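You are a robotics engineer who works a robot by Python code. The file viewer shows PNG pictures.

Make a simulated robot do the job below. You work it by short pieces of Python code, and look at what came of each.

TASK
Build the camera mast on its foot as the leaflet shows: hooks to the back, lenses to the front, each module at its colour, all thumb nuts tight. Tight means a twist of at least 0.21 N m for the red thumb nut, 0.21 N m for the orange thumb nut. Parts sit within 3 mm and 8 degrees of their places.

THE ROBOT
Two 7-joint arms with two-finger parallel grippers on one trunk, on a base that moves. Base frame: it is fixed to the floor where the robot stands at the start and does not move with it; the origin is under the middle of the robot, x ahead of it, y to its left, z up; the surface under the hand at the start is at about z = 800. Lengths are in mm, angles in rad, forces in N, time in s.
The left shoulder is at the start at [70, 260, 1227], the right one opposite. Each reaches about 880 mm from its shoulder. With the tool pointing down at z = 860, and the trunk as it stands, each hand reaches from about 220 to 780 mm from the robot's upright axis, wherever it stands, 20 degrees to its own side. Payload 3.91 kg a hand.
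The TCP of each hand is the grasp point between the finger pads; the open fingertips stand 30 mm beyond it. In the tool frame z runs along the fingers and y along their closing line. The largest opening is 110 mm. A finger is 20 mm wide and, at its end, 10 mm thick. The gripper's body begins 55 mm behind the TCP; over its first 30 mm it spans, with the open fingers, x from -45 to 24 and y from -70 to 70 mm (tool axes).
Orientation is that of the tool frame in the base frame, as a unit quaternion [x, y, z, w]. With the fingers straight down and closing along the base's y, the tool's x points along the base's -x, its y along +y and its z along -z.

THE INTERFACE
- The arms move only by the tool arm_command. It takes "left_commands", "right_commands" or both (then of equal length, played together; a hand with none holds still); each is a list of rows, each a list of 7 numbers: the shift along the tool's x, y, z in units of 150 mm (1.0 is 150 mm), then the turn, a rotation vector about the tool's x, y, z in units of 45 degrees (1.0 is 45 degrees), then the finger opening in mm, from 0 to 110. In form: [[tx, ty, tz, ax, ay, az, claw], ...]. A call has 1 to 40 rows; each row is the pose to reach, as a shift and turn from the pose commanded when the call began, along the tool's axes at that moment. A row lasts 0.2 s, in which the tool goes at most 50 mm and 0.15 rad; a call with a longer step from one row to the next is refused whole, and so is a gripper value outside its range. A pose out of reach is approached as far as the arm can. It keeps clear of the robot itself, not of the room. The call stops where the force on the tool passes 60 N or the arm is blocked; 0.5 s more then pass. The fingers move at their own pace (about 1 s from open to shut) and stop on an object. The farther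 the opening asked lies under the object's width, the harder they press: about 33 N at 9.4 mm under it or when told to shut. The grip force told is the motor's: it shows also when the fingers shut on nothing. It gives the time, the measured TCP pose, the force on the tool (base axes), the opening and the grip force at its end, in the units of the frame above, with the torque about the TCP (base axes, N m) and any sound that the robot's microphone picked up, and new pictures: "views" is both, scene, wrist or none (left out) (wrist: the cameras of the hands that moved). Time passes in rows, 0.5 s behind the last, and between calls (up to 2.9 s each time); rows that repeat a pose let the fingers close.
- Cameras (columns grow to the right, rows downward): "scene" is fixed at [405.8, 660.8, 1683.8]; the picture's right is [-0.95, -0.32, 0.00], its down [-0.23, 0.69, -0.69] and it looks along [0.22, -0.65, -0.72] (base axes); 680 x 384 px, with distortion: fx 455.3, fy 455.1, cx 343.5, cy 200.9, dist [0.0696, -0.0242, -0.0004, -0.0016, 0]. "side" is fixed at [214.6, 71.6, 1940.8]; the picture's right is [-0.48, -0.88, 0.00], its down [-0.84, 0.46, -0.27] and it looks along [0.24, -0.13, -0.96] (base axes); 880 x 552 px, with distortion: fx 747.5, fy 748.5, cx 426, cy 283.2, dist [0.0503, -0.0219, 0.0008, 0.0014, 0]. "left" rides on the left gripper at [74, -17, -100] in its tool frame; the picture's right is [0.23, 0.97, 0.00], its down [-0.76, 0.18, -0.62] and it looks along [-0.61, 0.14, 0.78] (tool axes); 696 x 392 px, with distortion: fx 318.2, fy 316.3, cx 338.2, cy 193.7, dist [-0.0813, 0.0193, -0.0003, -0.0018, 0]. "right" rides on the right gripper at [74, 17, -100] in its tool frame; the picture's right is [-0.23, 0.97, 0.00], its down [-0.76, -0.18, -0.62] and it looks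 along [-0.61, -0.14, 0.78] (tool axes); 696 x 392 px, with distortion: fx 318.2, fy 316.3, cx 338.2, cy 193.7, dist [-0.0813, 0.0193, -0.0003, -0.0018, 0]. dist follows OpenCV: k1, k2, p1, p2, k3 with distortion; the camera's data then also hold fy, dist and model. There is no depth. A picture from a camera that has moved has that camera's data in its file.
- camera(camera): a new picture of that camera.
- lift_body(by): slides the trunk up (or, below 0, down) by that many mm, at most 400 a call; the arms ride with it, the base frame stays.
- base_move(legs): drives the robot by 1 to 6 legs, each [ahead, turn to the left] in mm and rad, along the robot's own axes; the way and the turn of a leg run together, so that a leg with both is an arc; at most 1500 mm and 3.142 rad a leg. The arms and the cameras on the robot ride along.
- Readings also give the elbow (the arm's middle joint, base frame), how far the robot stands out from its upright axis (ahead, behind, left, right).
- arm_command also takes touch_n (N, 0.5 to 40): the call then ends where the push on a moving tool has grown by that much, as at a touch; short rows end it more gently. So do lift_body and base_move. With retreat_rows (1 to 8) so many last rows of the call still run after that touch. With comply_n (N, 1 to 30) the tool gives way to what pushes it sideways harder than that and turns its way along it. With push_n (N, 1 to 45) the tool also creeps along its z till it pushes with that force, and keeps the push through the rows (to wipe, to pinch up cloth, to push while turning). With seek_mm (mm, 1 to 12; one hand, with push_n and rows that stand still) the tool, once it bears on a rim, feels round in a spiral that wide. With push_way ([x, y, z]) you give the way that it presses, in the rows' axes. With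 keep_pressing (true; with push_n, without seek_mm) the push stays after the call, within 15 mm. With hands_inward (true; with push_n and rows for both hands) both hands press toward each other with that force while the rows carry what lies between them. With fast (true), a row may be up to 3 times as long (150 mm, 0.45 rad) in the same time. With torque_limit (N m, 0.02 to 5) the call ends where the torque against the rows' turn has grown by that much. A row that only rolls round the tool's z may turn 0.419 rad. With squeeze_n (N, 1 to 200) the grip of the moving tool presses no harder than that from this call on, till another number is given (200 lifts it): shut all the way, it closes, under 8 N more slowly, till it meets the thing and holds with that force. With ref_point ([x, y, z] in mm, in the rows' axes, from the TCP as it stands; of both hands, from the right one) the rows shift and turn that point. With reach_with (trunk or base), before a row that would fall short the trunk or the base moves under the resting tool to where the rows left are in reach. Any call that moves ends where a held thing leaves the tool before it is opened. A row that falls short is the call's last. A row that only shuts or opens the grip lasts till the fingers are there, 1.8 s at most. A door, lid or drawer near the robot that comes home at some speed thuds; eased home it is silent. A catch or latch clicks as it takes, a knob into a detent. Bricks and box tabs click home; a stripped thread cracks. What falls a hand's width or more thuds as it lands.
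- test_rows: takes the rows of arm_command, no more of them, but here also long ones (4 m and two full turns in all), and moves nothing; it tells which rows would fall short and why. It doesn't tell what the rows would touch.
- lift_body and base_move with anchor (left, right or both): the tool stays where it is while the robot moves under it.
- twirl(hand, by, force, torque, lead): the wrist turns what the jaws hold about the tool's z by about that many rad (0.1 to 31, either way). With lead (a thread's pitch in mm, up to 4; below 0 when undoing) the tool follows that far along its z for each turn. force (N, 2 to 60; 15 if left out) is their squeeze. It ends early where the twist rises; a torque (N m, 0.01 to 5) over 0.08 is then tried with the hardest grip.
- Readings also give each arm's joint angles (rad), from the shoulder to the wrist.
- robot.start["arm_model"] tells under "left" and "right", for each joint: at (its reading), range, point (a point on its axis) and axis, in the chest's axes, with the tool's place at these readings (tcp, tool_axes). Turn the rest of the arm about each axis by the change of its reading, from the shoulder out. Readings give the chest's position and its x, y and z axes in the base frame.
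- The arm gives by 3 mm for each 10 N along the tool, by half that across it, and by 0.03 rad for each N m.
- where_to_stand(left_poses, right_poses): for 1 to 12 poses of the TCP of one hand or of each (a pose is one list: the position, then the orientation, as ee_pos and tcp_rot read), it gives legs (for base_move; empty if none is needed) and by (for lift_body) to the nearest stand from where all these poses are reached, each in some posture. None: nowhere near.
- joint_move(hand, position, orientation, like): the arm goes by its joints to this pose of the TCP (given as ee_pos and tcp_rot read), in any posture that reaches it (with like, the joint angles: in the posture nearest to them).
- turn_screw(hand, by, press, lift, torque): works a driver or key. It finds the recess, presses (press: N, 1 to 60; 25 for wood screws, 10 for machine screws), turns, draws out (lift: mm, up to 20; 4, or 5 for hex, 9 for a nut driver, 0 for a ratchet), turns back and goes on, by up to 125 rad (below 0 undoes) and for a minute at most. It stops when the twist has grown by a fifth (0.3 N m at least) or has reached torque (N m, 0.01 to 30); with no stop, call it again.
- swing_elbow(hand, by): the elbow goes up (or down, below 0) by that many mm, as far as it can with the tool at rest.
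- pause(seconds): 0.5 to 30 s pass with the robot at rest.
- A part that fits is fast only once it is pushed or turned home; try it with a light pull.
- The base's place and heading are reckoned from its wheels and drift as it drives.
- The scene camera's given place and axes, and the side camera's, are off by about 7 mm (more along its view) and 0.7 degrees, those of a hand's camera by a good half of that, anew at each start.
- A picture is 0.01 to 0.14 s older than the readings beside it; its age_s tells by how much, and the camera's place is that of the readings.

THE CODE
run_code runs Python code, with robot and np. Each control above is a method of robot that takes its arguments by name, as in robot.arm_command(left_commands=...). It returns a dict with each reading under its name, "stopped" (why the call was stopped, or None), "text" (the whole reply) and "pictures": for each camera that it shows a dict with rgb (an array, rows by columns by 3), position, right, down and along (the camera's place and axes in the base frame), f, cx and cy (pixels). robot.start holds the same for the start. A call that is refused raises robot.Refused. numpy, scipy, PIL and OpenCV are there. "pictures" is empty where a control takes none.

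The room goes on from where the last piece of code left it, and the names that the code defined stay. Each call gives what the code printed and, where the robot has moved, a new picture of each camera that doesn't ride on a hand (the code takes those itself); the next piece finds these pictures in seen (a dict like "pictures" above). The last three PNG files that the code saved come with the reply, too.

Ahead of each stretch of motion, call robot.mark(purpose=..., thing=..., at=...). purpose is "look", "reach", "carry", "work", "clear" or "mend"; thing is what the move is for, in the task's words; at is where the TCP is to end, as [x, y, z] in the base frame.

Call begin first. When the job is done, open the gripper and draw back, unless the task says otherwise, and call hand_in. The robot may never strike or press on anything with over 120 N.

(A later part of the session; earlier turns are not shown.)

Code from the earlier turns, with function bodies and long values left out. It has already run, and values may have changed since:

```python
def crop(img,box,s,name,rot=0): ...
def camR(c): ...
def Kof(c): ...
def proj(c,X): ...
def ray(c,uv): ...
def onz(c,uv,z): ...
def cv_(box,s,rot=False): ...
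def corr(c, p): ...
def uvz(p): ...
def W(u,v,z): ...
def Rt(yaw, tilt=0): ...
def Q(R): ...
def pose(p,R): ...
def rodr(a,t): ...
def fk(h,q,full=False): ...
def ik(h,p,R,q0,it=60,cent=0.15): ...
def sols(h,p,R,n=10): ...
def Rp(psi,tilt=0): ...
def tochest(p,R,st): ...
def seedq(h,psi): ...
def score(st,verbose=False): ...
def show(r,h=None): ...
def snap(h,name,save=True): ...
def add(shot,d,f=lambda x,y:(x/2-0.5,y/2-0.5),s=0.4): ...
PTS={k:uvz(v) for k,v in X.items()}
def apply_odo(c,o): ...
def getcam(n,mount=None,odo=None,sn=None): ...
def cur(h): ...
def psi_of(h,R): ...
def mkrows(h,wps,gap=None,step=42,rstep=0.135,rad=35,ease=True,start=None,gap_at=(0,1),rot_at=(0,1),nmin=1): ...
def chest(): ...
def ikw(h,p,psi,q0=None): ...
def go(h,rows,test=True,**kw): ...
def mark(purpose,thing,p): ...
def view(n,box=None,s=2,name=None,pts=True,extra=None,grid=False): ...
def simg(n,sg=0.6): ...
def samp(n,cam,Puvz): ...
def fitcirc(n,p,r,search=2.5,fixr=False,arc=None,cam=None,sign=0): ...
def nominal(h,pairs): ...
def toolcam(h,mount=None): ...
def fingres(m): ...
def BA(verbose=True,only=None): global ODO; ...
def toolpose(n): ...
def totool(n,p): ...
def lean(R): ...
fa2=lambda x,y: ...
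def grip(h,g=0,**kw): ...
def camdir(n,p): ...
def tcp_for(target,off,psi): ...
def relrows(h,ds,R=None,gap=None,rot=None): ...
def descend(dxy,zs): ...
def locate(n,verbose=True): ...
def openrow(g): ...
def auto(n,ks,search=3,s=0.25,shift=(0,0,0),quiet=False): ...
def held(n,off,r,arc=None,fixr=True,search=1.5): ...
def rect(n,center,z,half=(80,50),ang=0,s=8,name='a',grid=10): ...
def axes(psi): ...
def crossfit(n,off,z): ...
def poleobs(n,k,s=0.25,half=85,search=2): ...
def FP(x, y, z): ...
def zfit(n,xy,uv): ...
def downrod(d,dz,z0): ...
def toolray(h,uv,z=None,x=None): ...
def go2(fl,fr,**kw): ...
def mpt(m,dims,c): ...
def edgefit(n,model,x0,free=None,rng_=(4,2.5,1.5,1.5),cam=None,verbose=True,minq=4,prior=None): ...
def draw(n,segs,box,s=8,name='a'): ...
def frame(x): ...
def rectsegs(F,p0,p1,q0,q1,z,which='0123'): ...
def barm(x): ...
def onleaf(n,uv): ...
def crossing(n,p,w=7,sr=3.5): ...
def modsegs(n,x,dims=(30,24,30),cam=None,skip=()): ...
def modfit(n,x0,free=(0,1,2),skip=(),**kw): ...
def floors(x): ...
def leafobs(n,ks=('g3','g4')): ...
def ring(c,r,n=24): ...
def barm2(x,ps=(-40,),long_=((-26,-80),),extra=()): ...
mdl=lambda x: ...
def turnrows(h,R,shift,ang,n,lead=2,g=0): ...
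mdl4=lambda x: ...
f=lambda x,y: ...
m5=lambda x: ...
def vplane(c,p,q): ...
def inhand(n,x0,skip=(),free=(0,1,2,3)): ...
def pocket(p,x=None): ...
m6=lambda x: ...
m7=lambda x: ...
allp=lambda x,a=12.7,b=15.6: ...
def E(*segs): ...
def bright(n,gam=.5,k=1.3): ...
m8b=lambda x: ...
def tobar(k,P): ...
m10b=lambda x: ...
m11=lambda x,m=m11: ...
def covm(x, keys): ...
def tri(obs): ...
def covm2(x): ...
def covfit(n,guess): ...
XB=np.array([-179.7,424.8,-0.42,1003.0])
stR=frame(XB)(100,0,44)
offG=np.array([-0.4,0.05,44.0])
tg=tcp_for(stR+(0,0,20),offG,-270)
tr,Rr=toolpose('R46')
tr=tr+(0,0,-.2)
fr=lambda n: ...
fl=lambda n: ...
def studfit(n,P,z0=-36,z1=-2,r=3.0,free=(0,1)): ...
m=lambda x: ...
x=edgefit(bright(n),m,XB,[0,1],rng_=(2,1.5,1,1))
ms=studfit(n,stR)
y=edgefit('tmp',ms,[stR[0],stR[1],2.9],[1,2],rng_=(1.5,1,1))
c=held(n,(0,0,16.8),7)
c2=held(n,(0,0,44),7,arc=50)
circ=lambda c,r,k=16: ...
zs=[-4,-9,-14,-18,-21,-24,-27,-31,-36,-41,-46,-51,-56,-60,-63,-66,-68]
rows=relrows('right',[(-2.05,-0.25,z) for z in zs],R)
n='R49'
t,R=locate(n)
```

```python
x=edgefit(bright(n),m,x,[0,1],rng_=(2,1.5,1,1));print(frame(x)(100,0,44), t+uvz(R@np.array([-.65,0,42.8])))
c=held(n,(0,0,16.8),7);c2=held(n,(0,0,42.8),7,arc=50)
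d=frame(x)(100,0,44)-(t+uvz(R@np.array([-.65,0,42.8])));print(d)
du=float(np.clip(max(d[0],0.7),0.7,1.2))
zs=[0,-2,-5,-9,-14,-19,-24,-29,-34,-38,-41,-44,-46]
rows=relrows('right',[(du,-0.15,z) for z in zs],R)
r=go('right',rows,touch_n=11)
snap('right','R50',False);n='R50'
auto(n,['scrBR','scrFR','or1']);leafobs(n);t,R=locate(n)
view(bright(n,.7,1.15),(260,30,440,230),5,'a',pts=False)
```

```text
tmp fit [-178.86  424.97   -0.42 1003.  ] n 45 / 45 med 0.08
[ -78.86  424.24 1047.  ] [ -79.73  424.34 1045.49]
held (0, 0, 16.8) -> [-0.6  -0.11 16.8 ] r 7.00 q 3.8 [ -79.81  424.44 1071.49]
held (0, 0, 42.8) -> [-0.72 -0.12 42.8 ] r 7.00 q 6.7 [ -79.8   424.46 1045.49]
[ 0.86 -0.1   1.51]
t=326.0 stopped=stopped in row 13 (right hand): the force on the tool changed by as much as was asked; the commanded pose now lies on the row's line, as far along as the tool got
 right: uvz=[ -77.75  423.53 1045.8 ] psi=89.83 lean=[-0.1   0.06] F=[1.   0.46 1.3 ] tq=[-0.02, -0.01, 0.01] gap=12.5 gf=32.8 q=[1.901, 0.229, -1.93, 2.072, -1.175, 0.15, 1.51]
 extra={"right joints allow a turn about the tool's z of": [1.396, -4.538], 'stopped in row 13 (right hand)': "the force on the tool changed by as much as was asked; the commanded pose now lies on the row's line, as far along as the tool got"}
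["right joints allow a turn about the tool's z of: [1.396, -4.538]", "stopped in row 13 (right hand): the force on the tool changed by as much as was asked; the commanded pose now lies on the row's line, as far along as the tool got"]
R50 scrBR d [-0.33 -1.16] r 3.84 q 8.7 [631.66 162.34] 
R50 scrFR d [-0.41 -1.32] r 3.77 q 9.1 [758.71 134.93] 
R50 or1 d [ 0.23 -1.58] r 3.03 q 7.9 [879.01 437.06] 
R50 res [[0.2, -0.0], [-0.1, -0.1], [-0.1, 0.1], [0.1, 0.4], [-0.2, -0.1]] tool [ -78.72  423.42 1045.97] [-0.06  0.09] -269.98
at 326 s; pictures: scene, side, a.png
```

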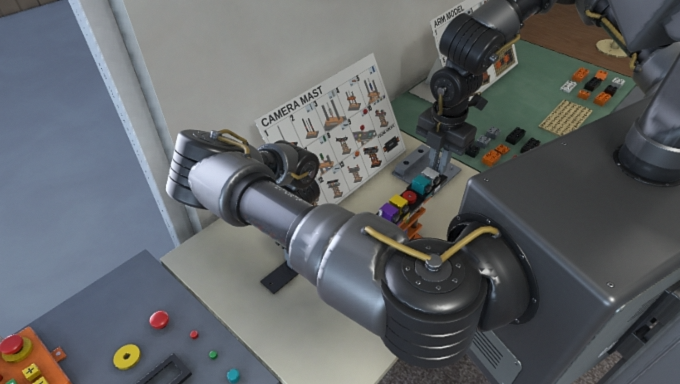

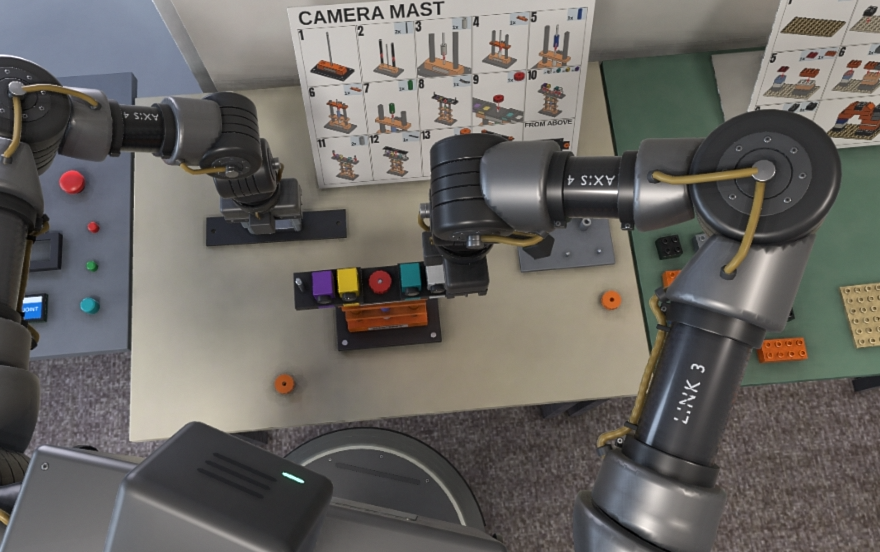

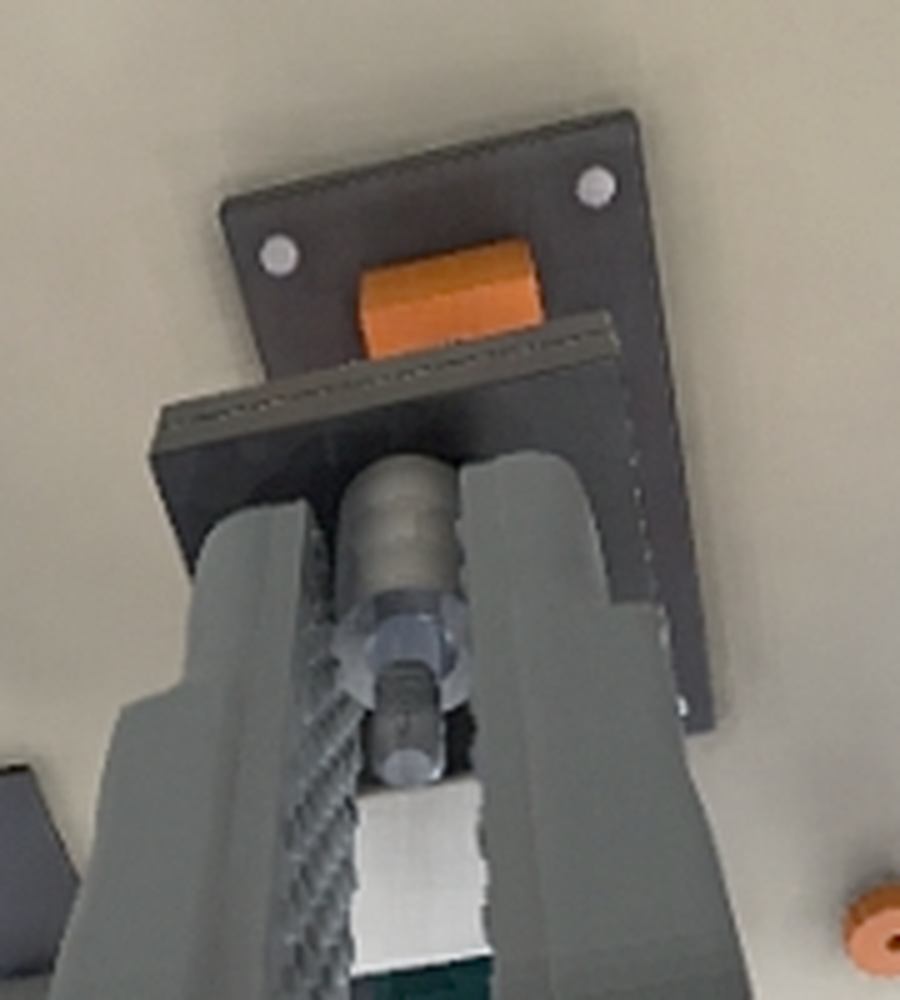

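```python
mark('clear','grey spacer',(t[0],t[1],1090))
grip('right',30)
g2=PTS['grey2']
mark('reach','second grey spacer',(g2[0],g2[1],850))
rows=mkrows('right',[(t[0],t[1],1100),(g2[0],g2[1],1040),(g2[0],g2[1],876,-270)],gap=(30,32),start=(t,R),rad=30)
r=go('right',rows)
snap('right','R51',False);n='R51'
c,r_,q,px=fitcirc(n,g2,7,3.5);t,R=toolpose(n);print(c,r_,q,t,lean(R))
view(n,(220,20,480,220),4,'a',pts=False,extra={'c':c})
```

```text
t=326.5 stopped=None
 right: uvz=[ -80.07  422.13 1045.5 ] psi=89.83 lean=[-0.1   0.06] F=[-0.45 -0.21  0.5 ] tq=[0.02, -0.02, -0.01] gap=29.7 gf=0.0 q=[1.899, 0.227, -1.929, 2.073, -1.175, 0.148, 1.513]
 extra={'left_mean force': [-0.17, -0.11, 0.57], 'right_mean force': [0.14, -0.5, 0.22], "right joints allow a turn about the tool's z of": [1.396, -4.538]}
["right joints allow a turn about the tool's z of: [1.396, -4.538]"]
t=330.1 stopped=None
 right: uvz=[140.89 538.69 874.6 ] psi=90.25 lean=[ 0.1  -0.06] F=[-0.2  -0.75  0.2 ] tq=[-0.02, 0.03, 0.02] gap=31.5 gf=0.0 q=[1.562, 0.374, -2.201, 1.204, -0.97, 0.204, 0.588]
 extra={"right joints allow a turn about the tool's z of": [2.793, -3.665]}
["right joints allow a turn about the tool's z of: [2.793, -3.665]"]
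[143.09 540.47 834.35] 7.022872890009487 7.493946831849364 [139.93 539.37 875.06] [0.2  0.04]
at 330 s; pictures: scene, side, a.png
```

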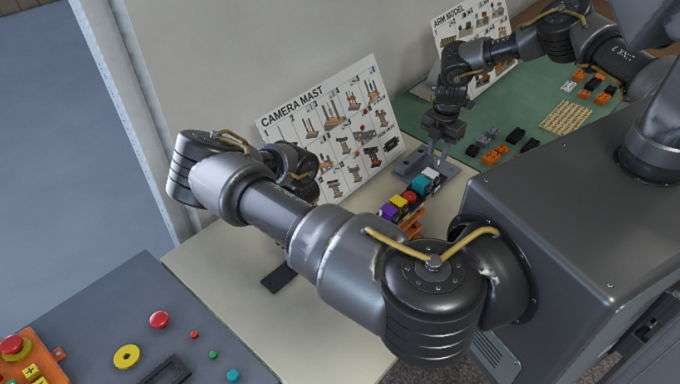

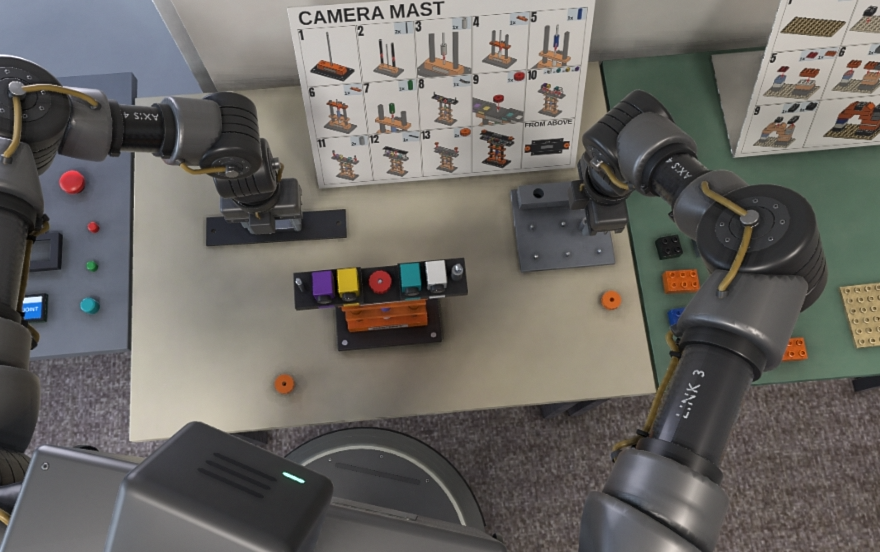

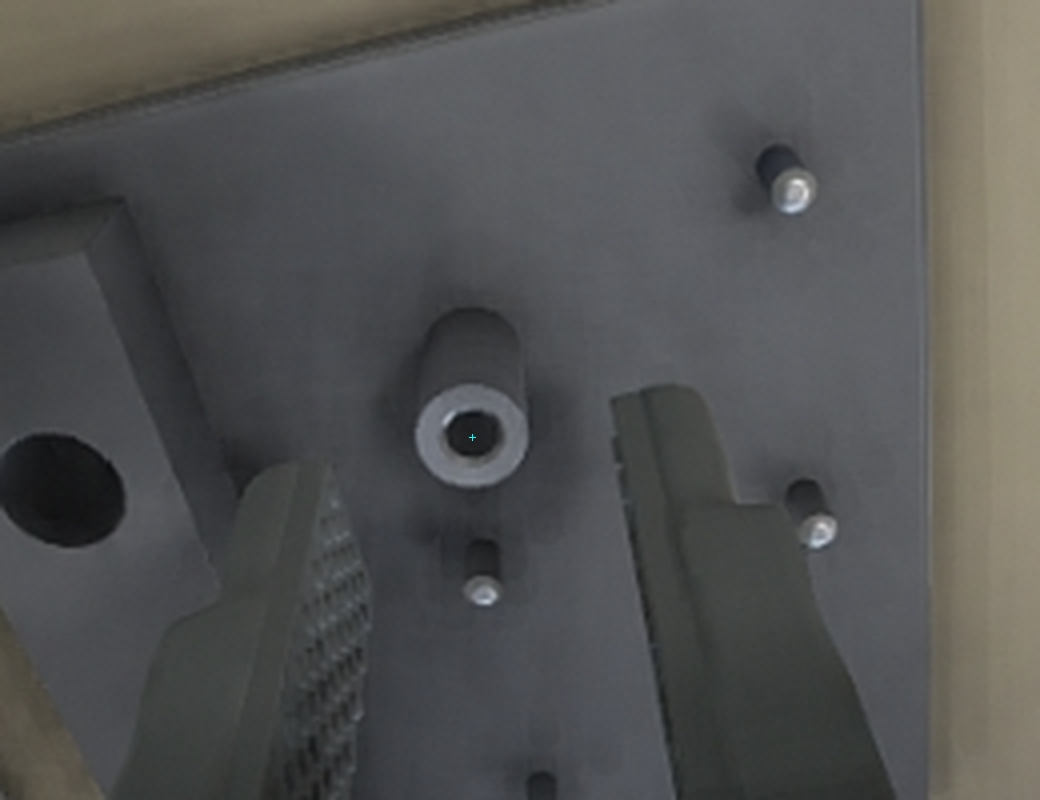

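```python
rows=mkrows('right',[(c[0]-.4,c[1]-.15,866),(c[0]-.4,c[1]-.15,851,-270)],start=(t,R),nmin=4,rad=8)
r=go('right',rows)
snap('right','R52',False);n='R52';t,R=toolpose(n)
c,r_,q,px=fitcirc(n,c,7,3);o=totool(n,c);print(o,r_,q)
if abs(o[0])<3 and abs(o[1])<1.3:
    grip('right',0);snap('right','R53',False);n='R53'
    held(n,(o[0],0,o[2]),7);held(n,(o[0],0,o[2]+26),7,arc=50)
view(bright(n,.7,1.15),(260,60,440,230),5,'a',pts=False)
```

```text
t=331.4 stopped=None
 right: uvz=[145.96 539.4  850.8 ] psi=89.58 lean=[-0.48 -0.1 ] F=[-0.07 -1.03 -0.6 ] tq=[0.02, -0.03, 0.02] gap=31.5 gf=0.1 q=[1.508, 0.36, -2.206, 1.127, -0.937, 0.218, 0.557]
 extra={"right joints allow a turn about the tool's z of": [2.793, -3.665]}
["right joints allow a turn about the tool's z of: [2.793, -3.665]"]
[-0.66  0.24 15.57] 7.0125859780013275 7.49977446686055
t=332.1 stopped=None
 right: uvz=[145.88 539.58 850.5 ] psi=89.74 lean=[-0.48 -0.1 ] F=[0.  0.  0.6] tq=[0.03, 0.03, 0.01] gap=12.7 gf=32.6 q=[1.506, 0.358, -2.206, 1.126, -0.937, 0.218, 0.557]
 extra={'left_mean force': [0.06, 0.1, 0.57], 'right_mean force': [-0.04, 0.09, 0.0], "right joints allow a turn about the tool's z of": [2.793, -3.665]}
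["right joints allow a turn about the tool's z of: [2.793, -3.665]"]
held (np.float64(-0.6572750777835932), 0, np.float64(15.57214455203175)) -> [-0.65 -0.01 15.57] r 7.00 q 4.4 [144.21 540.75 834.05]
held (np.float64(-0.6572750777835932), 0, np.float64(41.57214455203175)) -> [-0.49  0.28 41.57] r 7.00 q 2.9 [144.1  540.4  808.05]
at 332 s; pictures: scene, side, a.png
```

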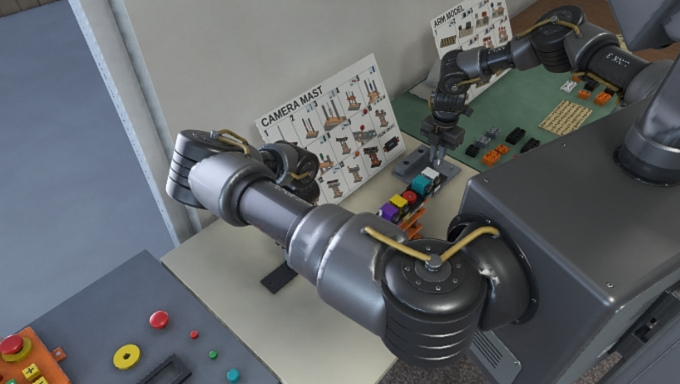

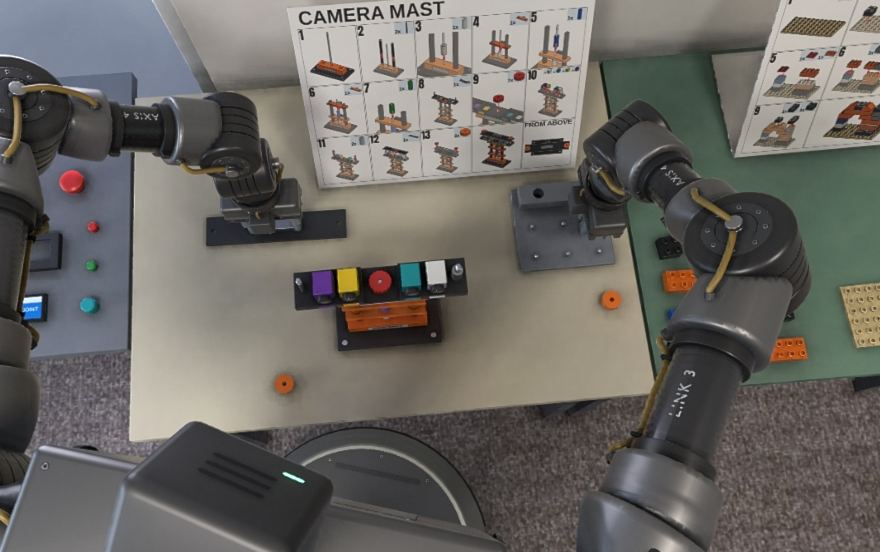

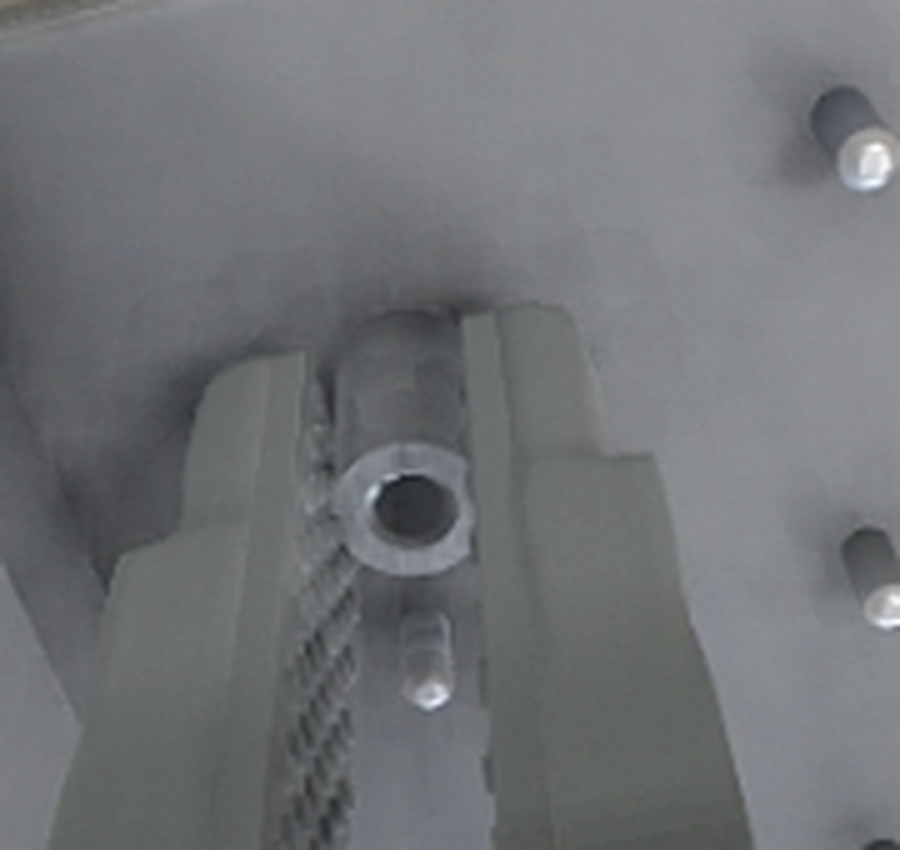

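```python
t,R=toolpose('R53');t=t+(0,-.1,.3)
XB=np.array([-179.4,424.8,-0.42,1003.0]);stL=frame(XB)(-100,0,44)
offG=np.array([-0.55,0.1,41.7]);tg=tcp_for(stL+(0,0,13),offG,-270);print(tg)
mark('carry','second grey spacer',tg)
rows=mkrows('right',[(t[0],t[1],965),(-20,465,1128),(tg[0],tg[1],1128),(*tg,-270)],start=(t,R),rad=55)
r=go('right',rows)
if r:
    snap('right','R54',False);n='R54'
    view(n,None,2,'a',extra={'s':stL})
    auto(n,['scrFL','or1']);leafobs(n);t,R=locate(n)
```

```text
[-278.85  425.63 1101.7 ]
t=336.2 stopped=None
 right: uvz=[-277.85  422.82 1101.7 ] psi=89.99 lean=[0.16 0.03] F=[ 0.15  0.4  -0.8 ] tq=[0.03, -0.01, 0.01] gap=12.5 gf=33.0 q=[2.039, -0.257, -1.777, 1.789, -1.154, 0.368, 1.77]
 extra={"right joints allow a turn about the tool's z of": [1.222, -2.443]}
["right joints allow a turn about the tool's z of: [1.222, -2.443]"]
scrFL outside
R54 or1 d [-1.59  0.65] r 3.14 q 7.8 [845.21 142.8 ] 
R54 res [[0.0, -0.1]] tool [-279.45  424.44 1100.16] [0.33 0.04] -269.89
at 336 s; pictures: scene, side, a.png
```

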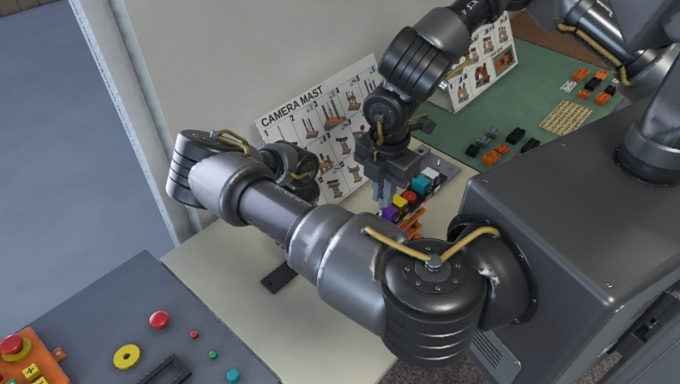

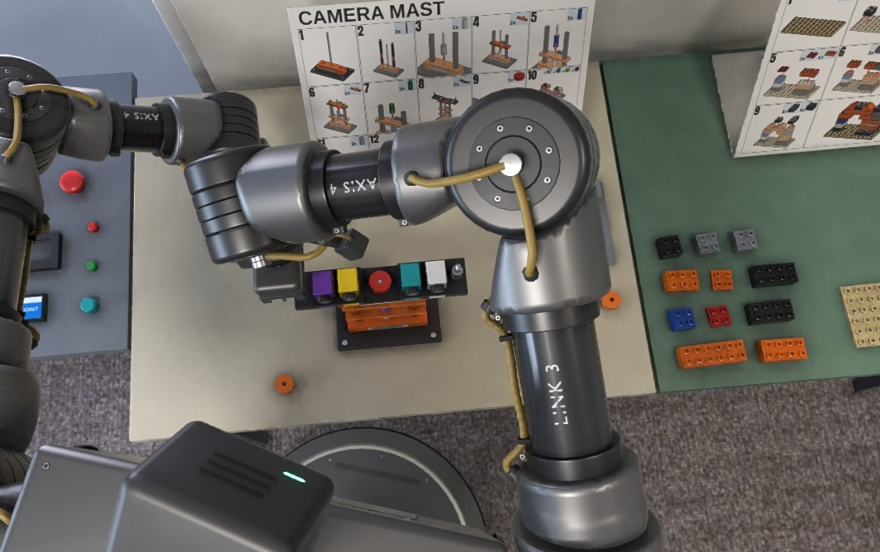

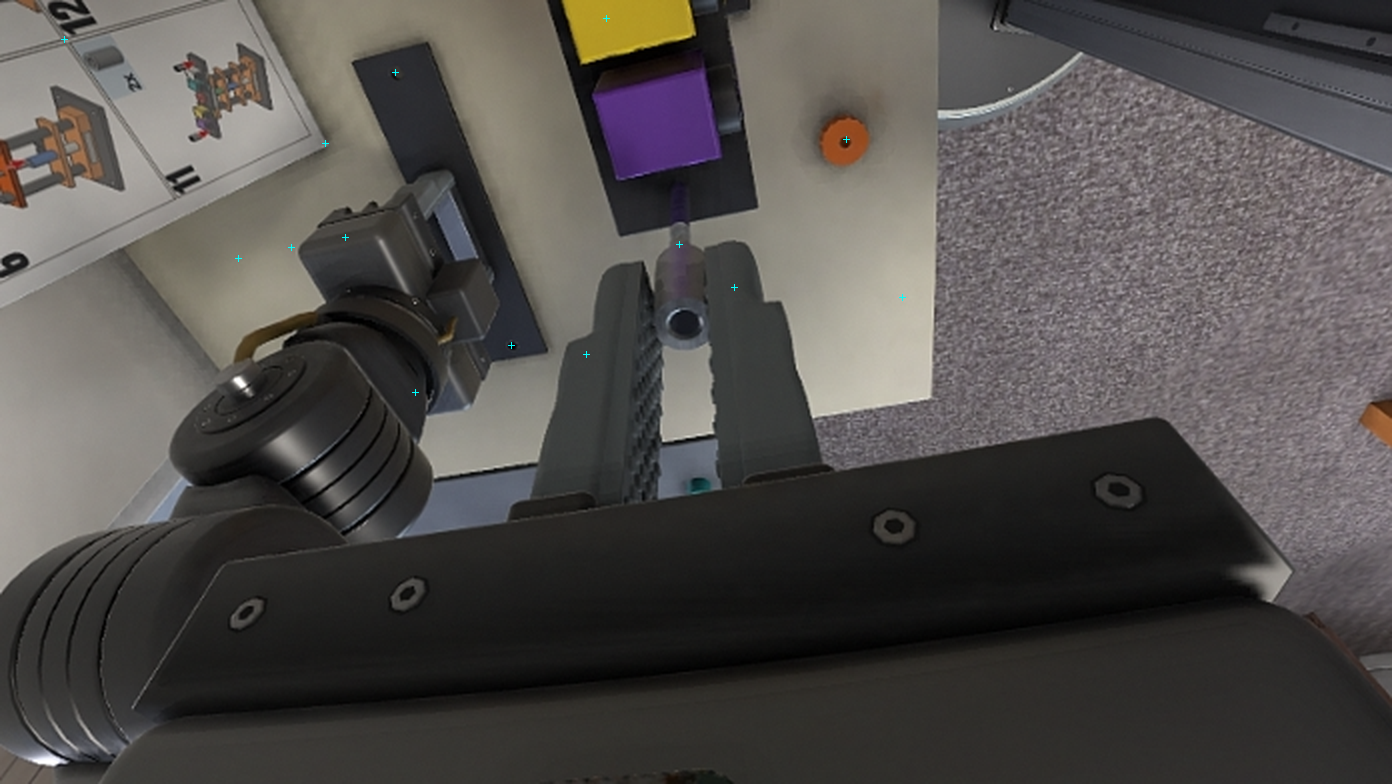

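```python
mL=E(((-111.7,22),(-111.7,7)),((-111.7,-22),(-111.7,-7)),((-110,23.75),(-45,23.75)),((-110,-23.75),(-88,-23.75)))
x=edgefit(bright(n,.7,1.15),mL,XB,[0,1,2,3],rng_=(2,1.5,1,1));print(frame(x)(-100,0,44))
x2=edgefit('tmp',mL,XB,[0,1],rng_=(2,1.5,1,1));print(frame(x2)(-100,0,44))
sL=frame(x)(-100,0,44)
ms=studfit(n,sL,z0=-14,z1=-3);y=edgefit('tmp',ms,[sL[0],sL[1],3.0],[1,2],rng_=(1.5,1,1))
c=held(n,(-.6,0,15.6),7);c2=held(n,(-.6,0,41.6),7,arc=50)
draw(bright(n,.6,1.2),mL(x)+ms(y)+circ(c,7)+circ(c2,7)+circ(np.r_[y[:2],sL[2]],2,8)+circ(sL-(0,0,44),3,8),(290,60,400,190),8,'a')
print(t,lean(R))
```

```text
tmp fit [-179.77  424.66   -0.29 1003.58] n 73 / 73 med 0.06
[-279.77  425.16 1047.58]
tmp fit [-180.01  424.57   -0.42 1003.  ] n 73 / 73 med 0.10
[-280.01  425.3  1047.  ]
tmp fit [-279.77  425.31    2.77] n 6 / 6 med 0.05
held (-0.6, 0, 15.6) -> [-0.75  0.08 15.6 ] r 7.00 q 3.8 [-280.11  424.37 1084.55]
held (-0.6, 0, 41.6) -> [-0.55 -0.23 41.6 ] r 7.00 q 4.9 [-279.76  424.7  1058.55]
[-279.45  424.44 1100.16] [0.33 0.04]
at 336 s; pictures: a.png
```

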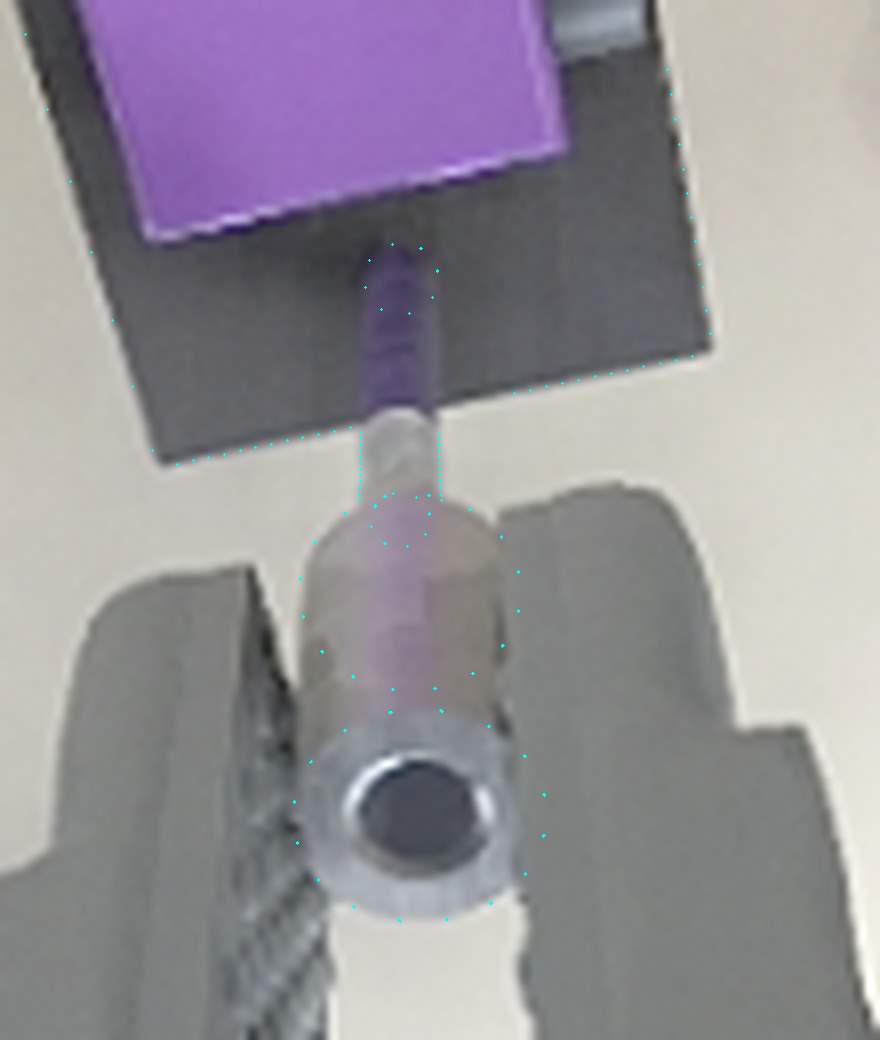

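```python
mark('carry','second grey spacer',(-279.4,425,1045))
zs=[-3,-6,-9,-12,-15,-19,-24,-29,-34,-39,-44,-49,-53,-56,-58.5]
rows=relrows('right',[(0,0.5,z) for z in zs],R)
r=go('right',rows,touch_n=11)
snap('right','R55',False);n='R55'
auto(n,['scrFL','or1']);leafobs(n);t,R=locate(n)
view(bright(n,.7,1.15),(260,30,440,230),5,'a',pts=False)
```

```text
t=339.6 stopped=None
 right: uvz=[-278.95  424.95 1045.  ] psi=89.99 lean=[0.12 0.19] F=[ 1.32 -0.71  9.5 ] tq=[0.01, 0.03, 0.06] gap=12.5 gf=32.5 q=[1.925, -0.288, -1.859, 1.773, -1.126, 0.255, 1.763]
 extra={"right joints allow a turn about the tool's z of": [1.222, -1.92]}
["right joints allow a turn about the tool's z of: [1.222, -1.92]"]
scrFL outside
R55 or1 d [0.87 1.11] r 3.04 q 7.4 [869.73 173.2 ] 
R55 res [[0.0, 0.0]] tool [-279.31  425.28 1044.54] [0.17 0.17] -269.89
at 340 s; pictures: scene, side, a.png
```

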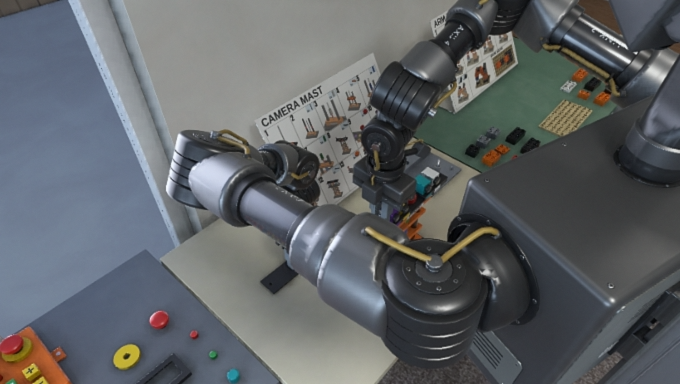

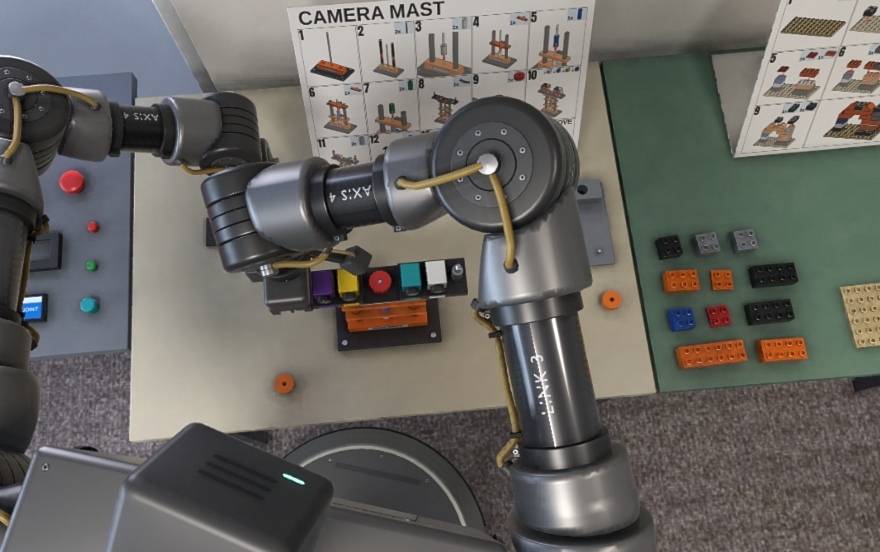

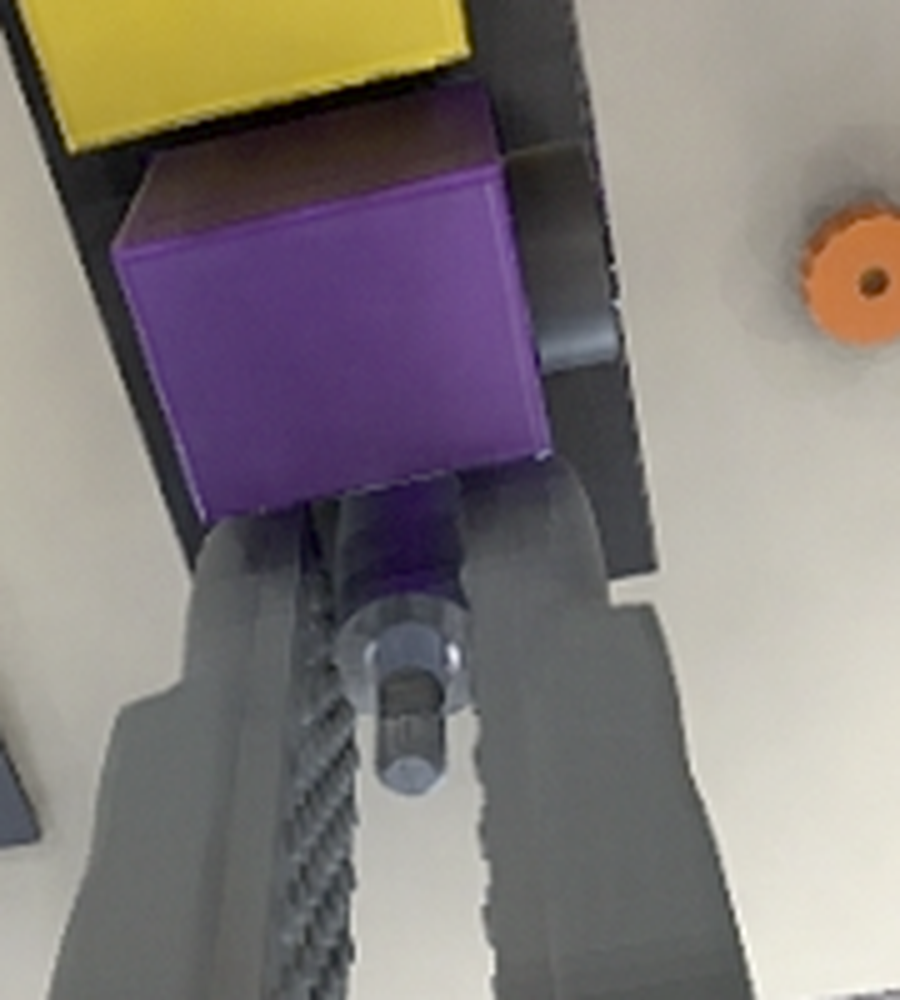

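```python
tl,Rl=toolpose('L44');xq3=covfit('L44',np.r_[(tl+uvz(Rl@np.array([0,0,32.5])))[:2],psi_of('left',Rl)-180,tl[2]-32.5])
offC=totool('L44',xq3[[0,1,3]]);dC=xq3[2]-psi_of('left',Rl);print(xq3,offC,dC,tl,lean(Rl))
XB=np.array([-179.5,424.7,-0.38,1003.2])
psiC=XB[2]-dC;tgl=tcp_for(np.array([XB[0],XB[1],1047.2+4+9]),offC,psiC);print(psiC,tgl)
mark('clear','second grey spacer',(t[0],t[1],1090))
grip('right',30)
o2=PTS['or2'];t0=t+(0,0,-2)
mark('carry','cover',tgl)
fr=lambda n:mkrows('right',[(t0[0],t0[1],1108),(o2[0],o2[1],1095),(o2[0],o2[1],868,-130)],gap=(30,46),gap_at=(.2,.7),rot_at=(.25,.9),start=(t0,R),rad=28,nmin=n)
fl=lambda n:mkrows('left',[(tl[0],tl[1],1118),(tgl[0],tgl[1],1118),(*tgl,psiC)],start=(tl,Rl),rot_at=(.2,.8),rad=50,nmin=n)
print(len(fl(1)),len(fr(1)))
r=go2(fl,fr)
if r:
    snap('right','R56',False);snap('left','L45',False)
    view('L45',None,2,'a',pts=False);view('R56',None,2,'b')
```

```text
[-344.45  591.19   -1.89  804.96] [ 0.22  0.11 32.28] -180.29172469391216 [-344.61  590.89  837.24] [0.07 0.14]
179.91172469391216 [-179.61  424.48 1092.48]
t=340.7 stopped=None
 right: uvz=[-279.25  425.37 1044.9 ] psi=89.99 lean=[0.32 0.07] F=[ 0.19  0.53 -0.1 ] tq=[0.01, 0.01, -0.02] gap=29.6 gf=0.0 q=[1.925, -0.288, -1.857, 1.772, -1.127, 0.257, 1.761]
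 extra={'left_mean force': [0.02, 0.17, 0.77], 'right_mean force': [-0.35, -0.26, 0.06], "right joints allow a turn about the tool's z of": [1.222, -2.094]}
["right joints allow a turn about the tool's z of: [1.222, -2.094]"]
15 31
t=347.4 stopped=None
 left: uvz=[-176.85  425.16 1091.8 ] psi=179.83 lean=[ 0.07 -0.34] F=[-0.31  0.19  0.1 ] tq=[-0.01, 0.0, 0.02] gap=59.1 gf=33.0 q=[1.977, -0.005, -1.806, 1.97, -1.19, 0.288, 0.714]
 right: uvz=[169.64 416.66 868.8 ] psi=-129.81 lean=[ 0.32 -0.04] F=[ 0.26 -0.32 -0.7 ] tq=[0.01, 0.0, 0.02] gap=45.7 gf=0.1 q=[1.552, 0.702, -2.138, 1.686, -1.0, -0.08, -1.787]
 extra={"left joints allow a turn about the tool's z of": [3.84, -2.269], "right joints allow a turn about the tool's z of": [4.887, -1.222]}
at 347 s; pictures: scene, side, a.png, b.png
```

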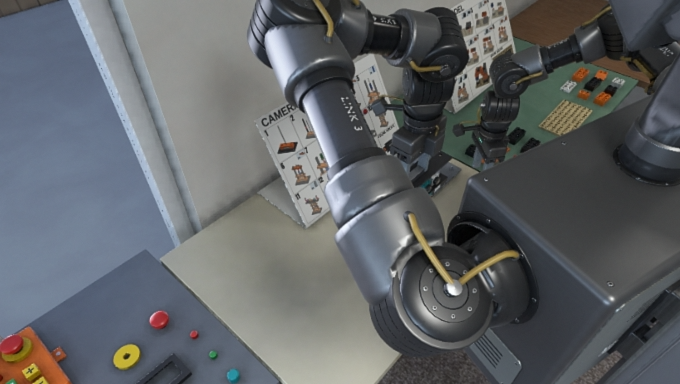

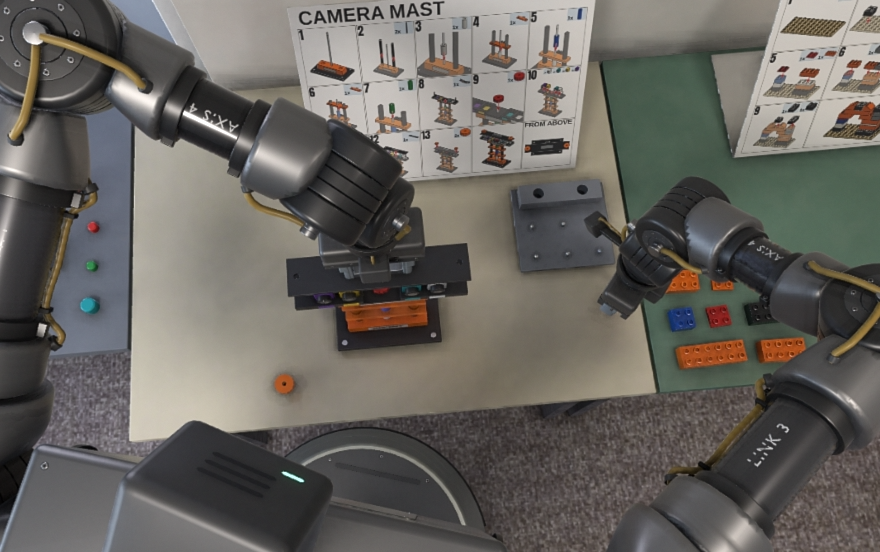

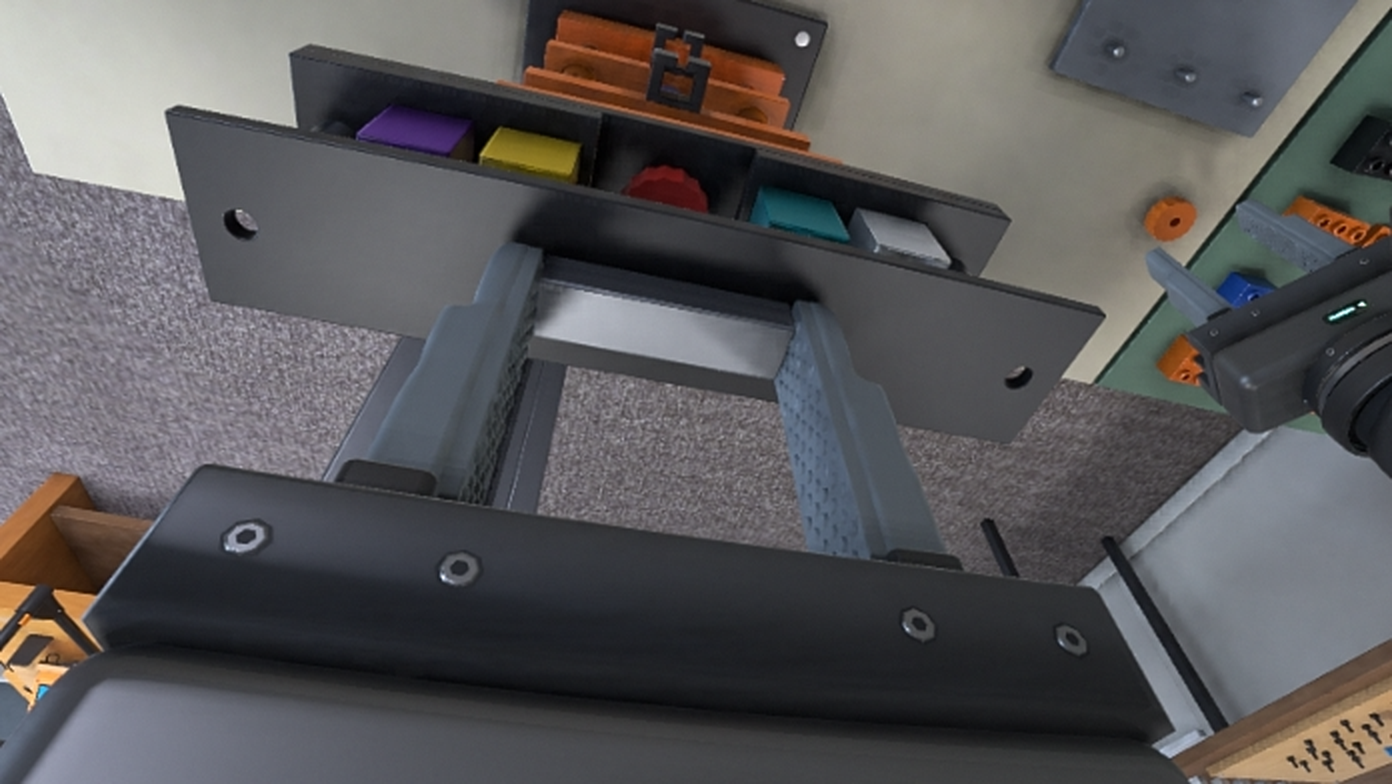

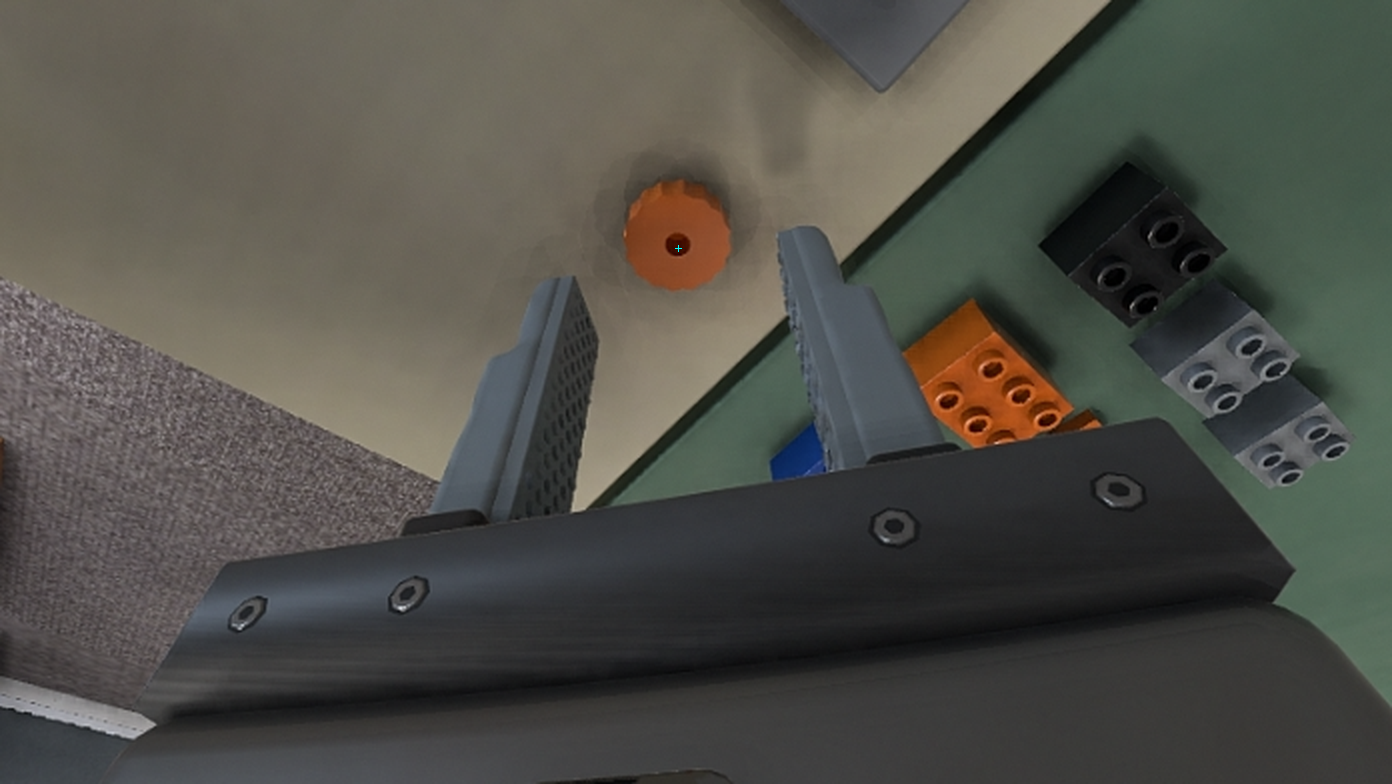

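```python
n='L45'
auto(n,['scrBR','or2']);tl,Rl=locate(n)
mB=E(((-110,23.5),(-26,23.5)),((26,23.5),(110,23.5)),((-111.65,22),(-111.65,2)),((111.65,22),(111.65,2)),((-23.9,22),(-23.9,4)),((23.9,22),(23.9,4)))
x=edgefit(bright(n,.55,1.25),mB,XB,[0,1,2,3],rng_=(2,1.5,1,1))
x2=edgefit('tmp',mB,XB,[0,1,2],rng_=(2,1.5,1,1))
xq=covfit(n,np.r_[(tl+uvz(Rl@offC))[:2],psi_of('left',Rl)+dC,tl[2]-offC[2]]);print(xq,totool(n,xq[[0,1,3]]),xq[2]-psi_of('left',Rl))
draw('tmp',mB(x)+circ(frame(x)(-100,0,0),7)+circ(frame(x)(100,0,0),7)+circ(frame(xq)(-100,0,0),3.5,8)+circ(frame(xq)(100,0,0),3.5,8)+rectsegs(frame(x),-84,-60,-15,15,23.7,'2')+rectsegs(frame(x),60,84,-15,15,23.7,'2')+rectsegs(frame(x),-52,-28,-15,15,23.7,'2')+rectsegs(frame(x),28,52,-15,15,23.7,'2'),(75,10,565,210),2.85,'a')
draw('tmp',mB(x)+circ(frame(x)(-100,0,0),7),(130,10,310,100),7.7,'b');draw('tmp',mB(x)+circ(frame(x)(100,0,0),7),(360,60,520,150),8.7,'c')
```

```text
L45 scrBR d [ 0.01 -0.86] r 3.66 q 12.3 [802.35  39.5 ] 
L45 or2 d [ 0.11 -0.24] r 3.05 q 8.3 [1175.04  222.27] 
L45 res [[0.0, -0.1], [-0.0, 0.1]] tool [-178.54  424.94 1091.77] [ 0.07 -0.31] 179.69
tmp fit [-179.29  424.97   -0.3  1002.39] n 158 / 158 med 0.12
tmp fit [-178.95  425.2    -0.31 1003.2 ] n 157 / 158 med 0.15
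[-178.34  424.98   -0.56 1059.55] [ 0.22  0.16 32.22] -180.2508613054404
at 347 s; pictures: a.png, b.png, c.png
```

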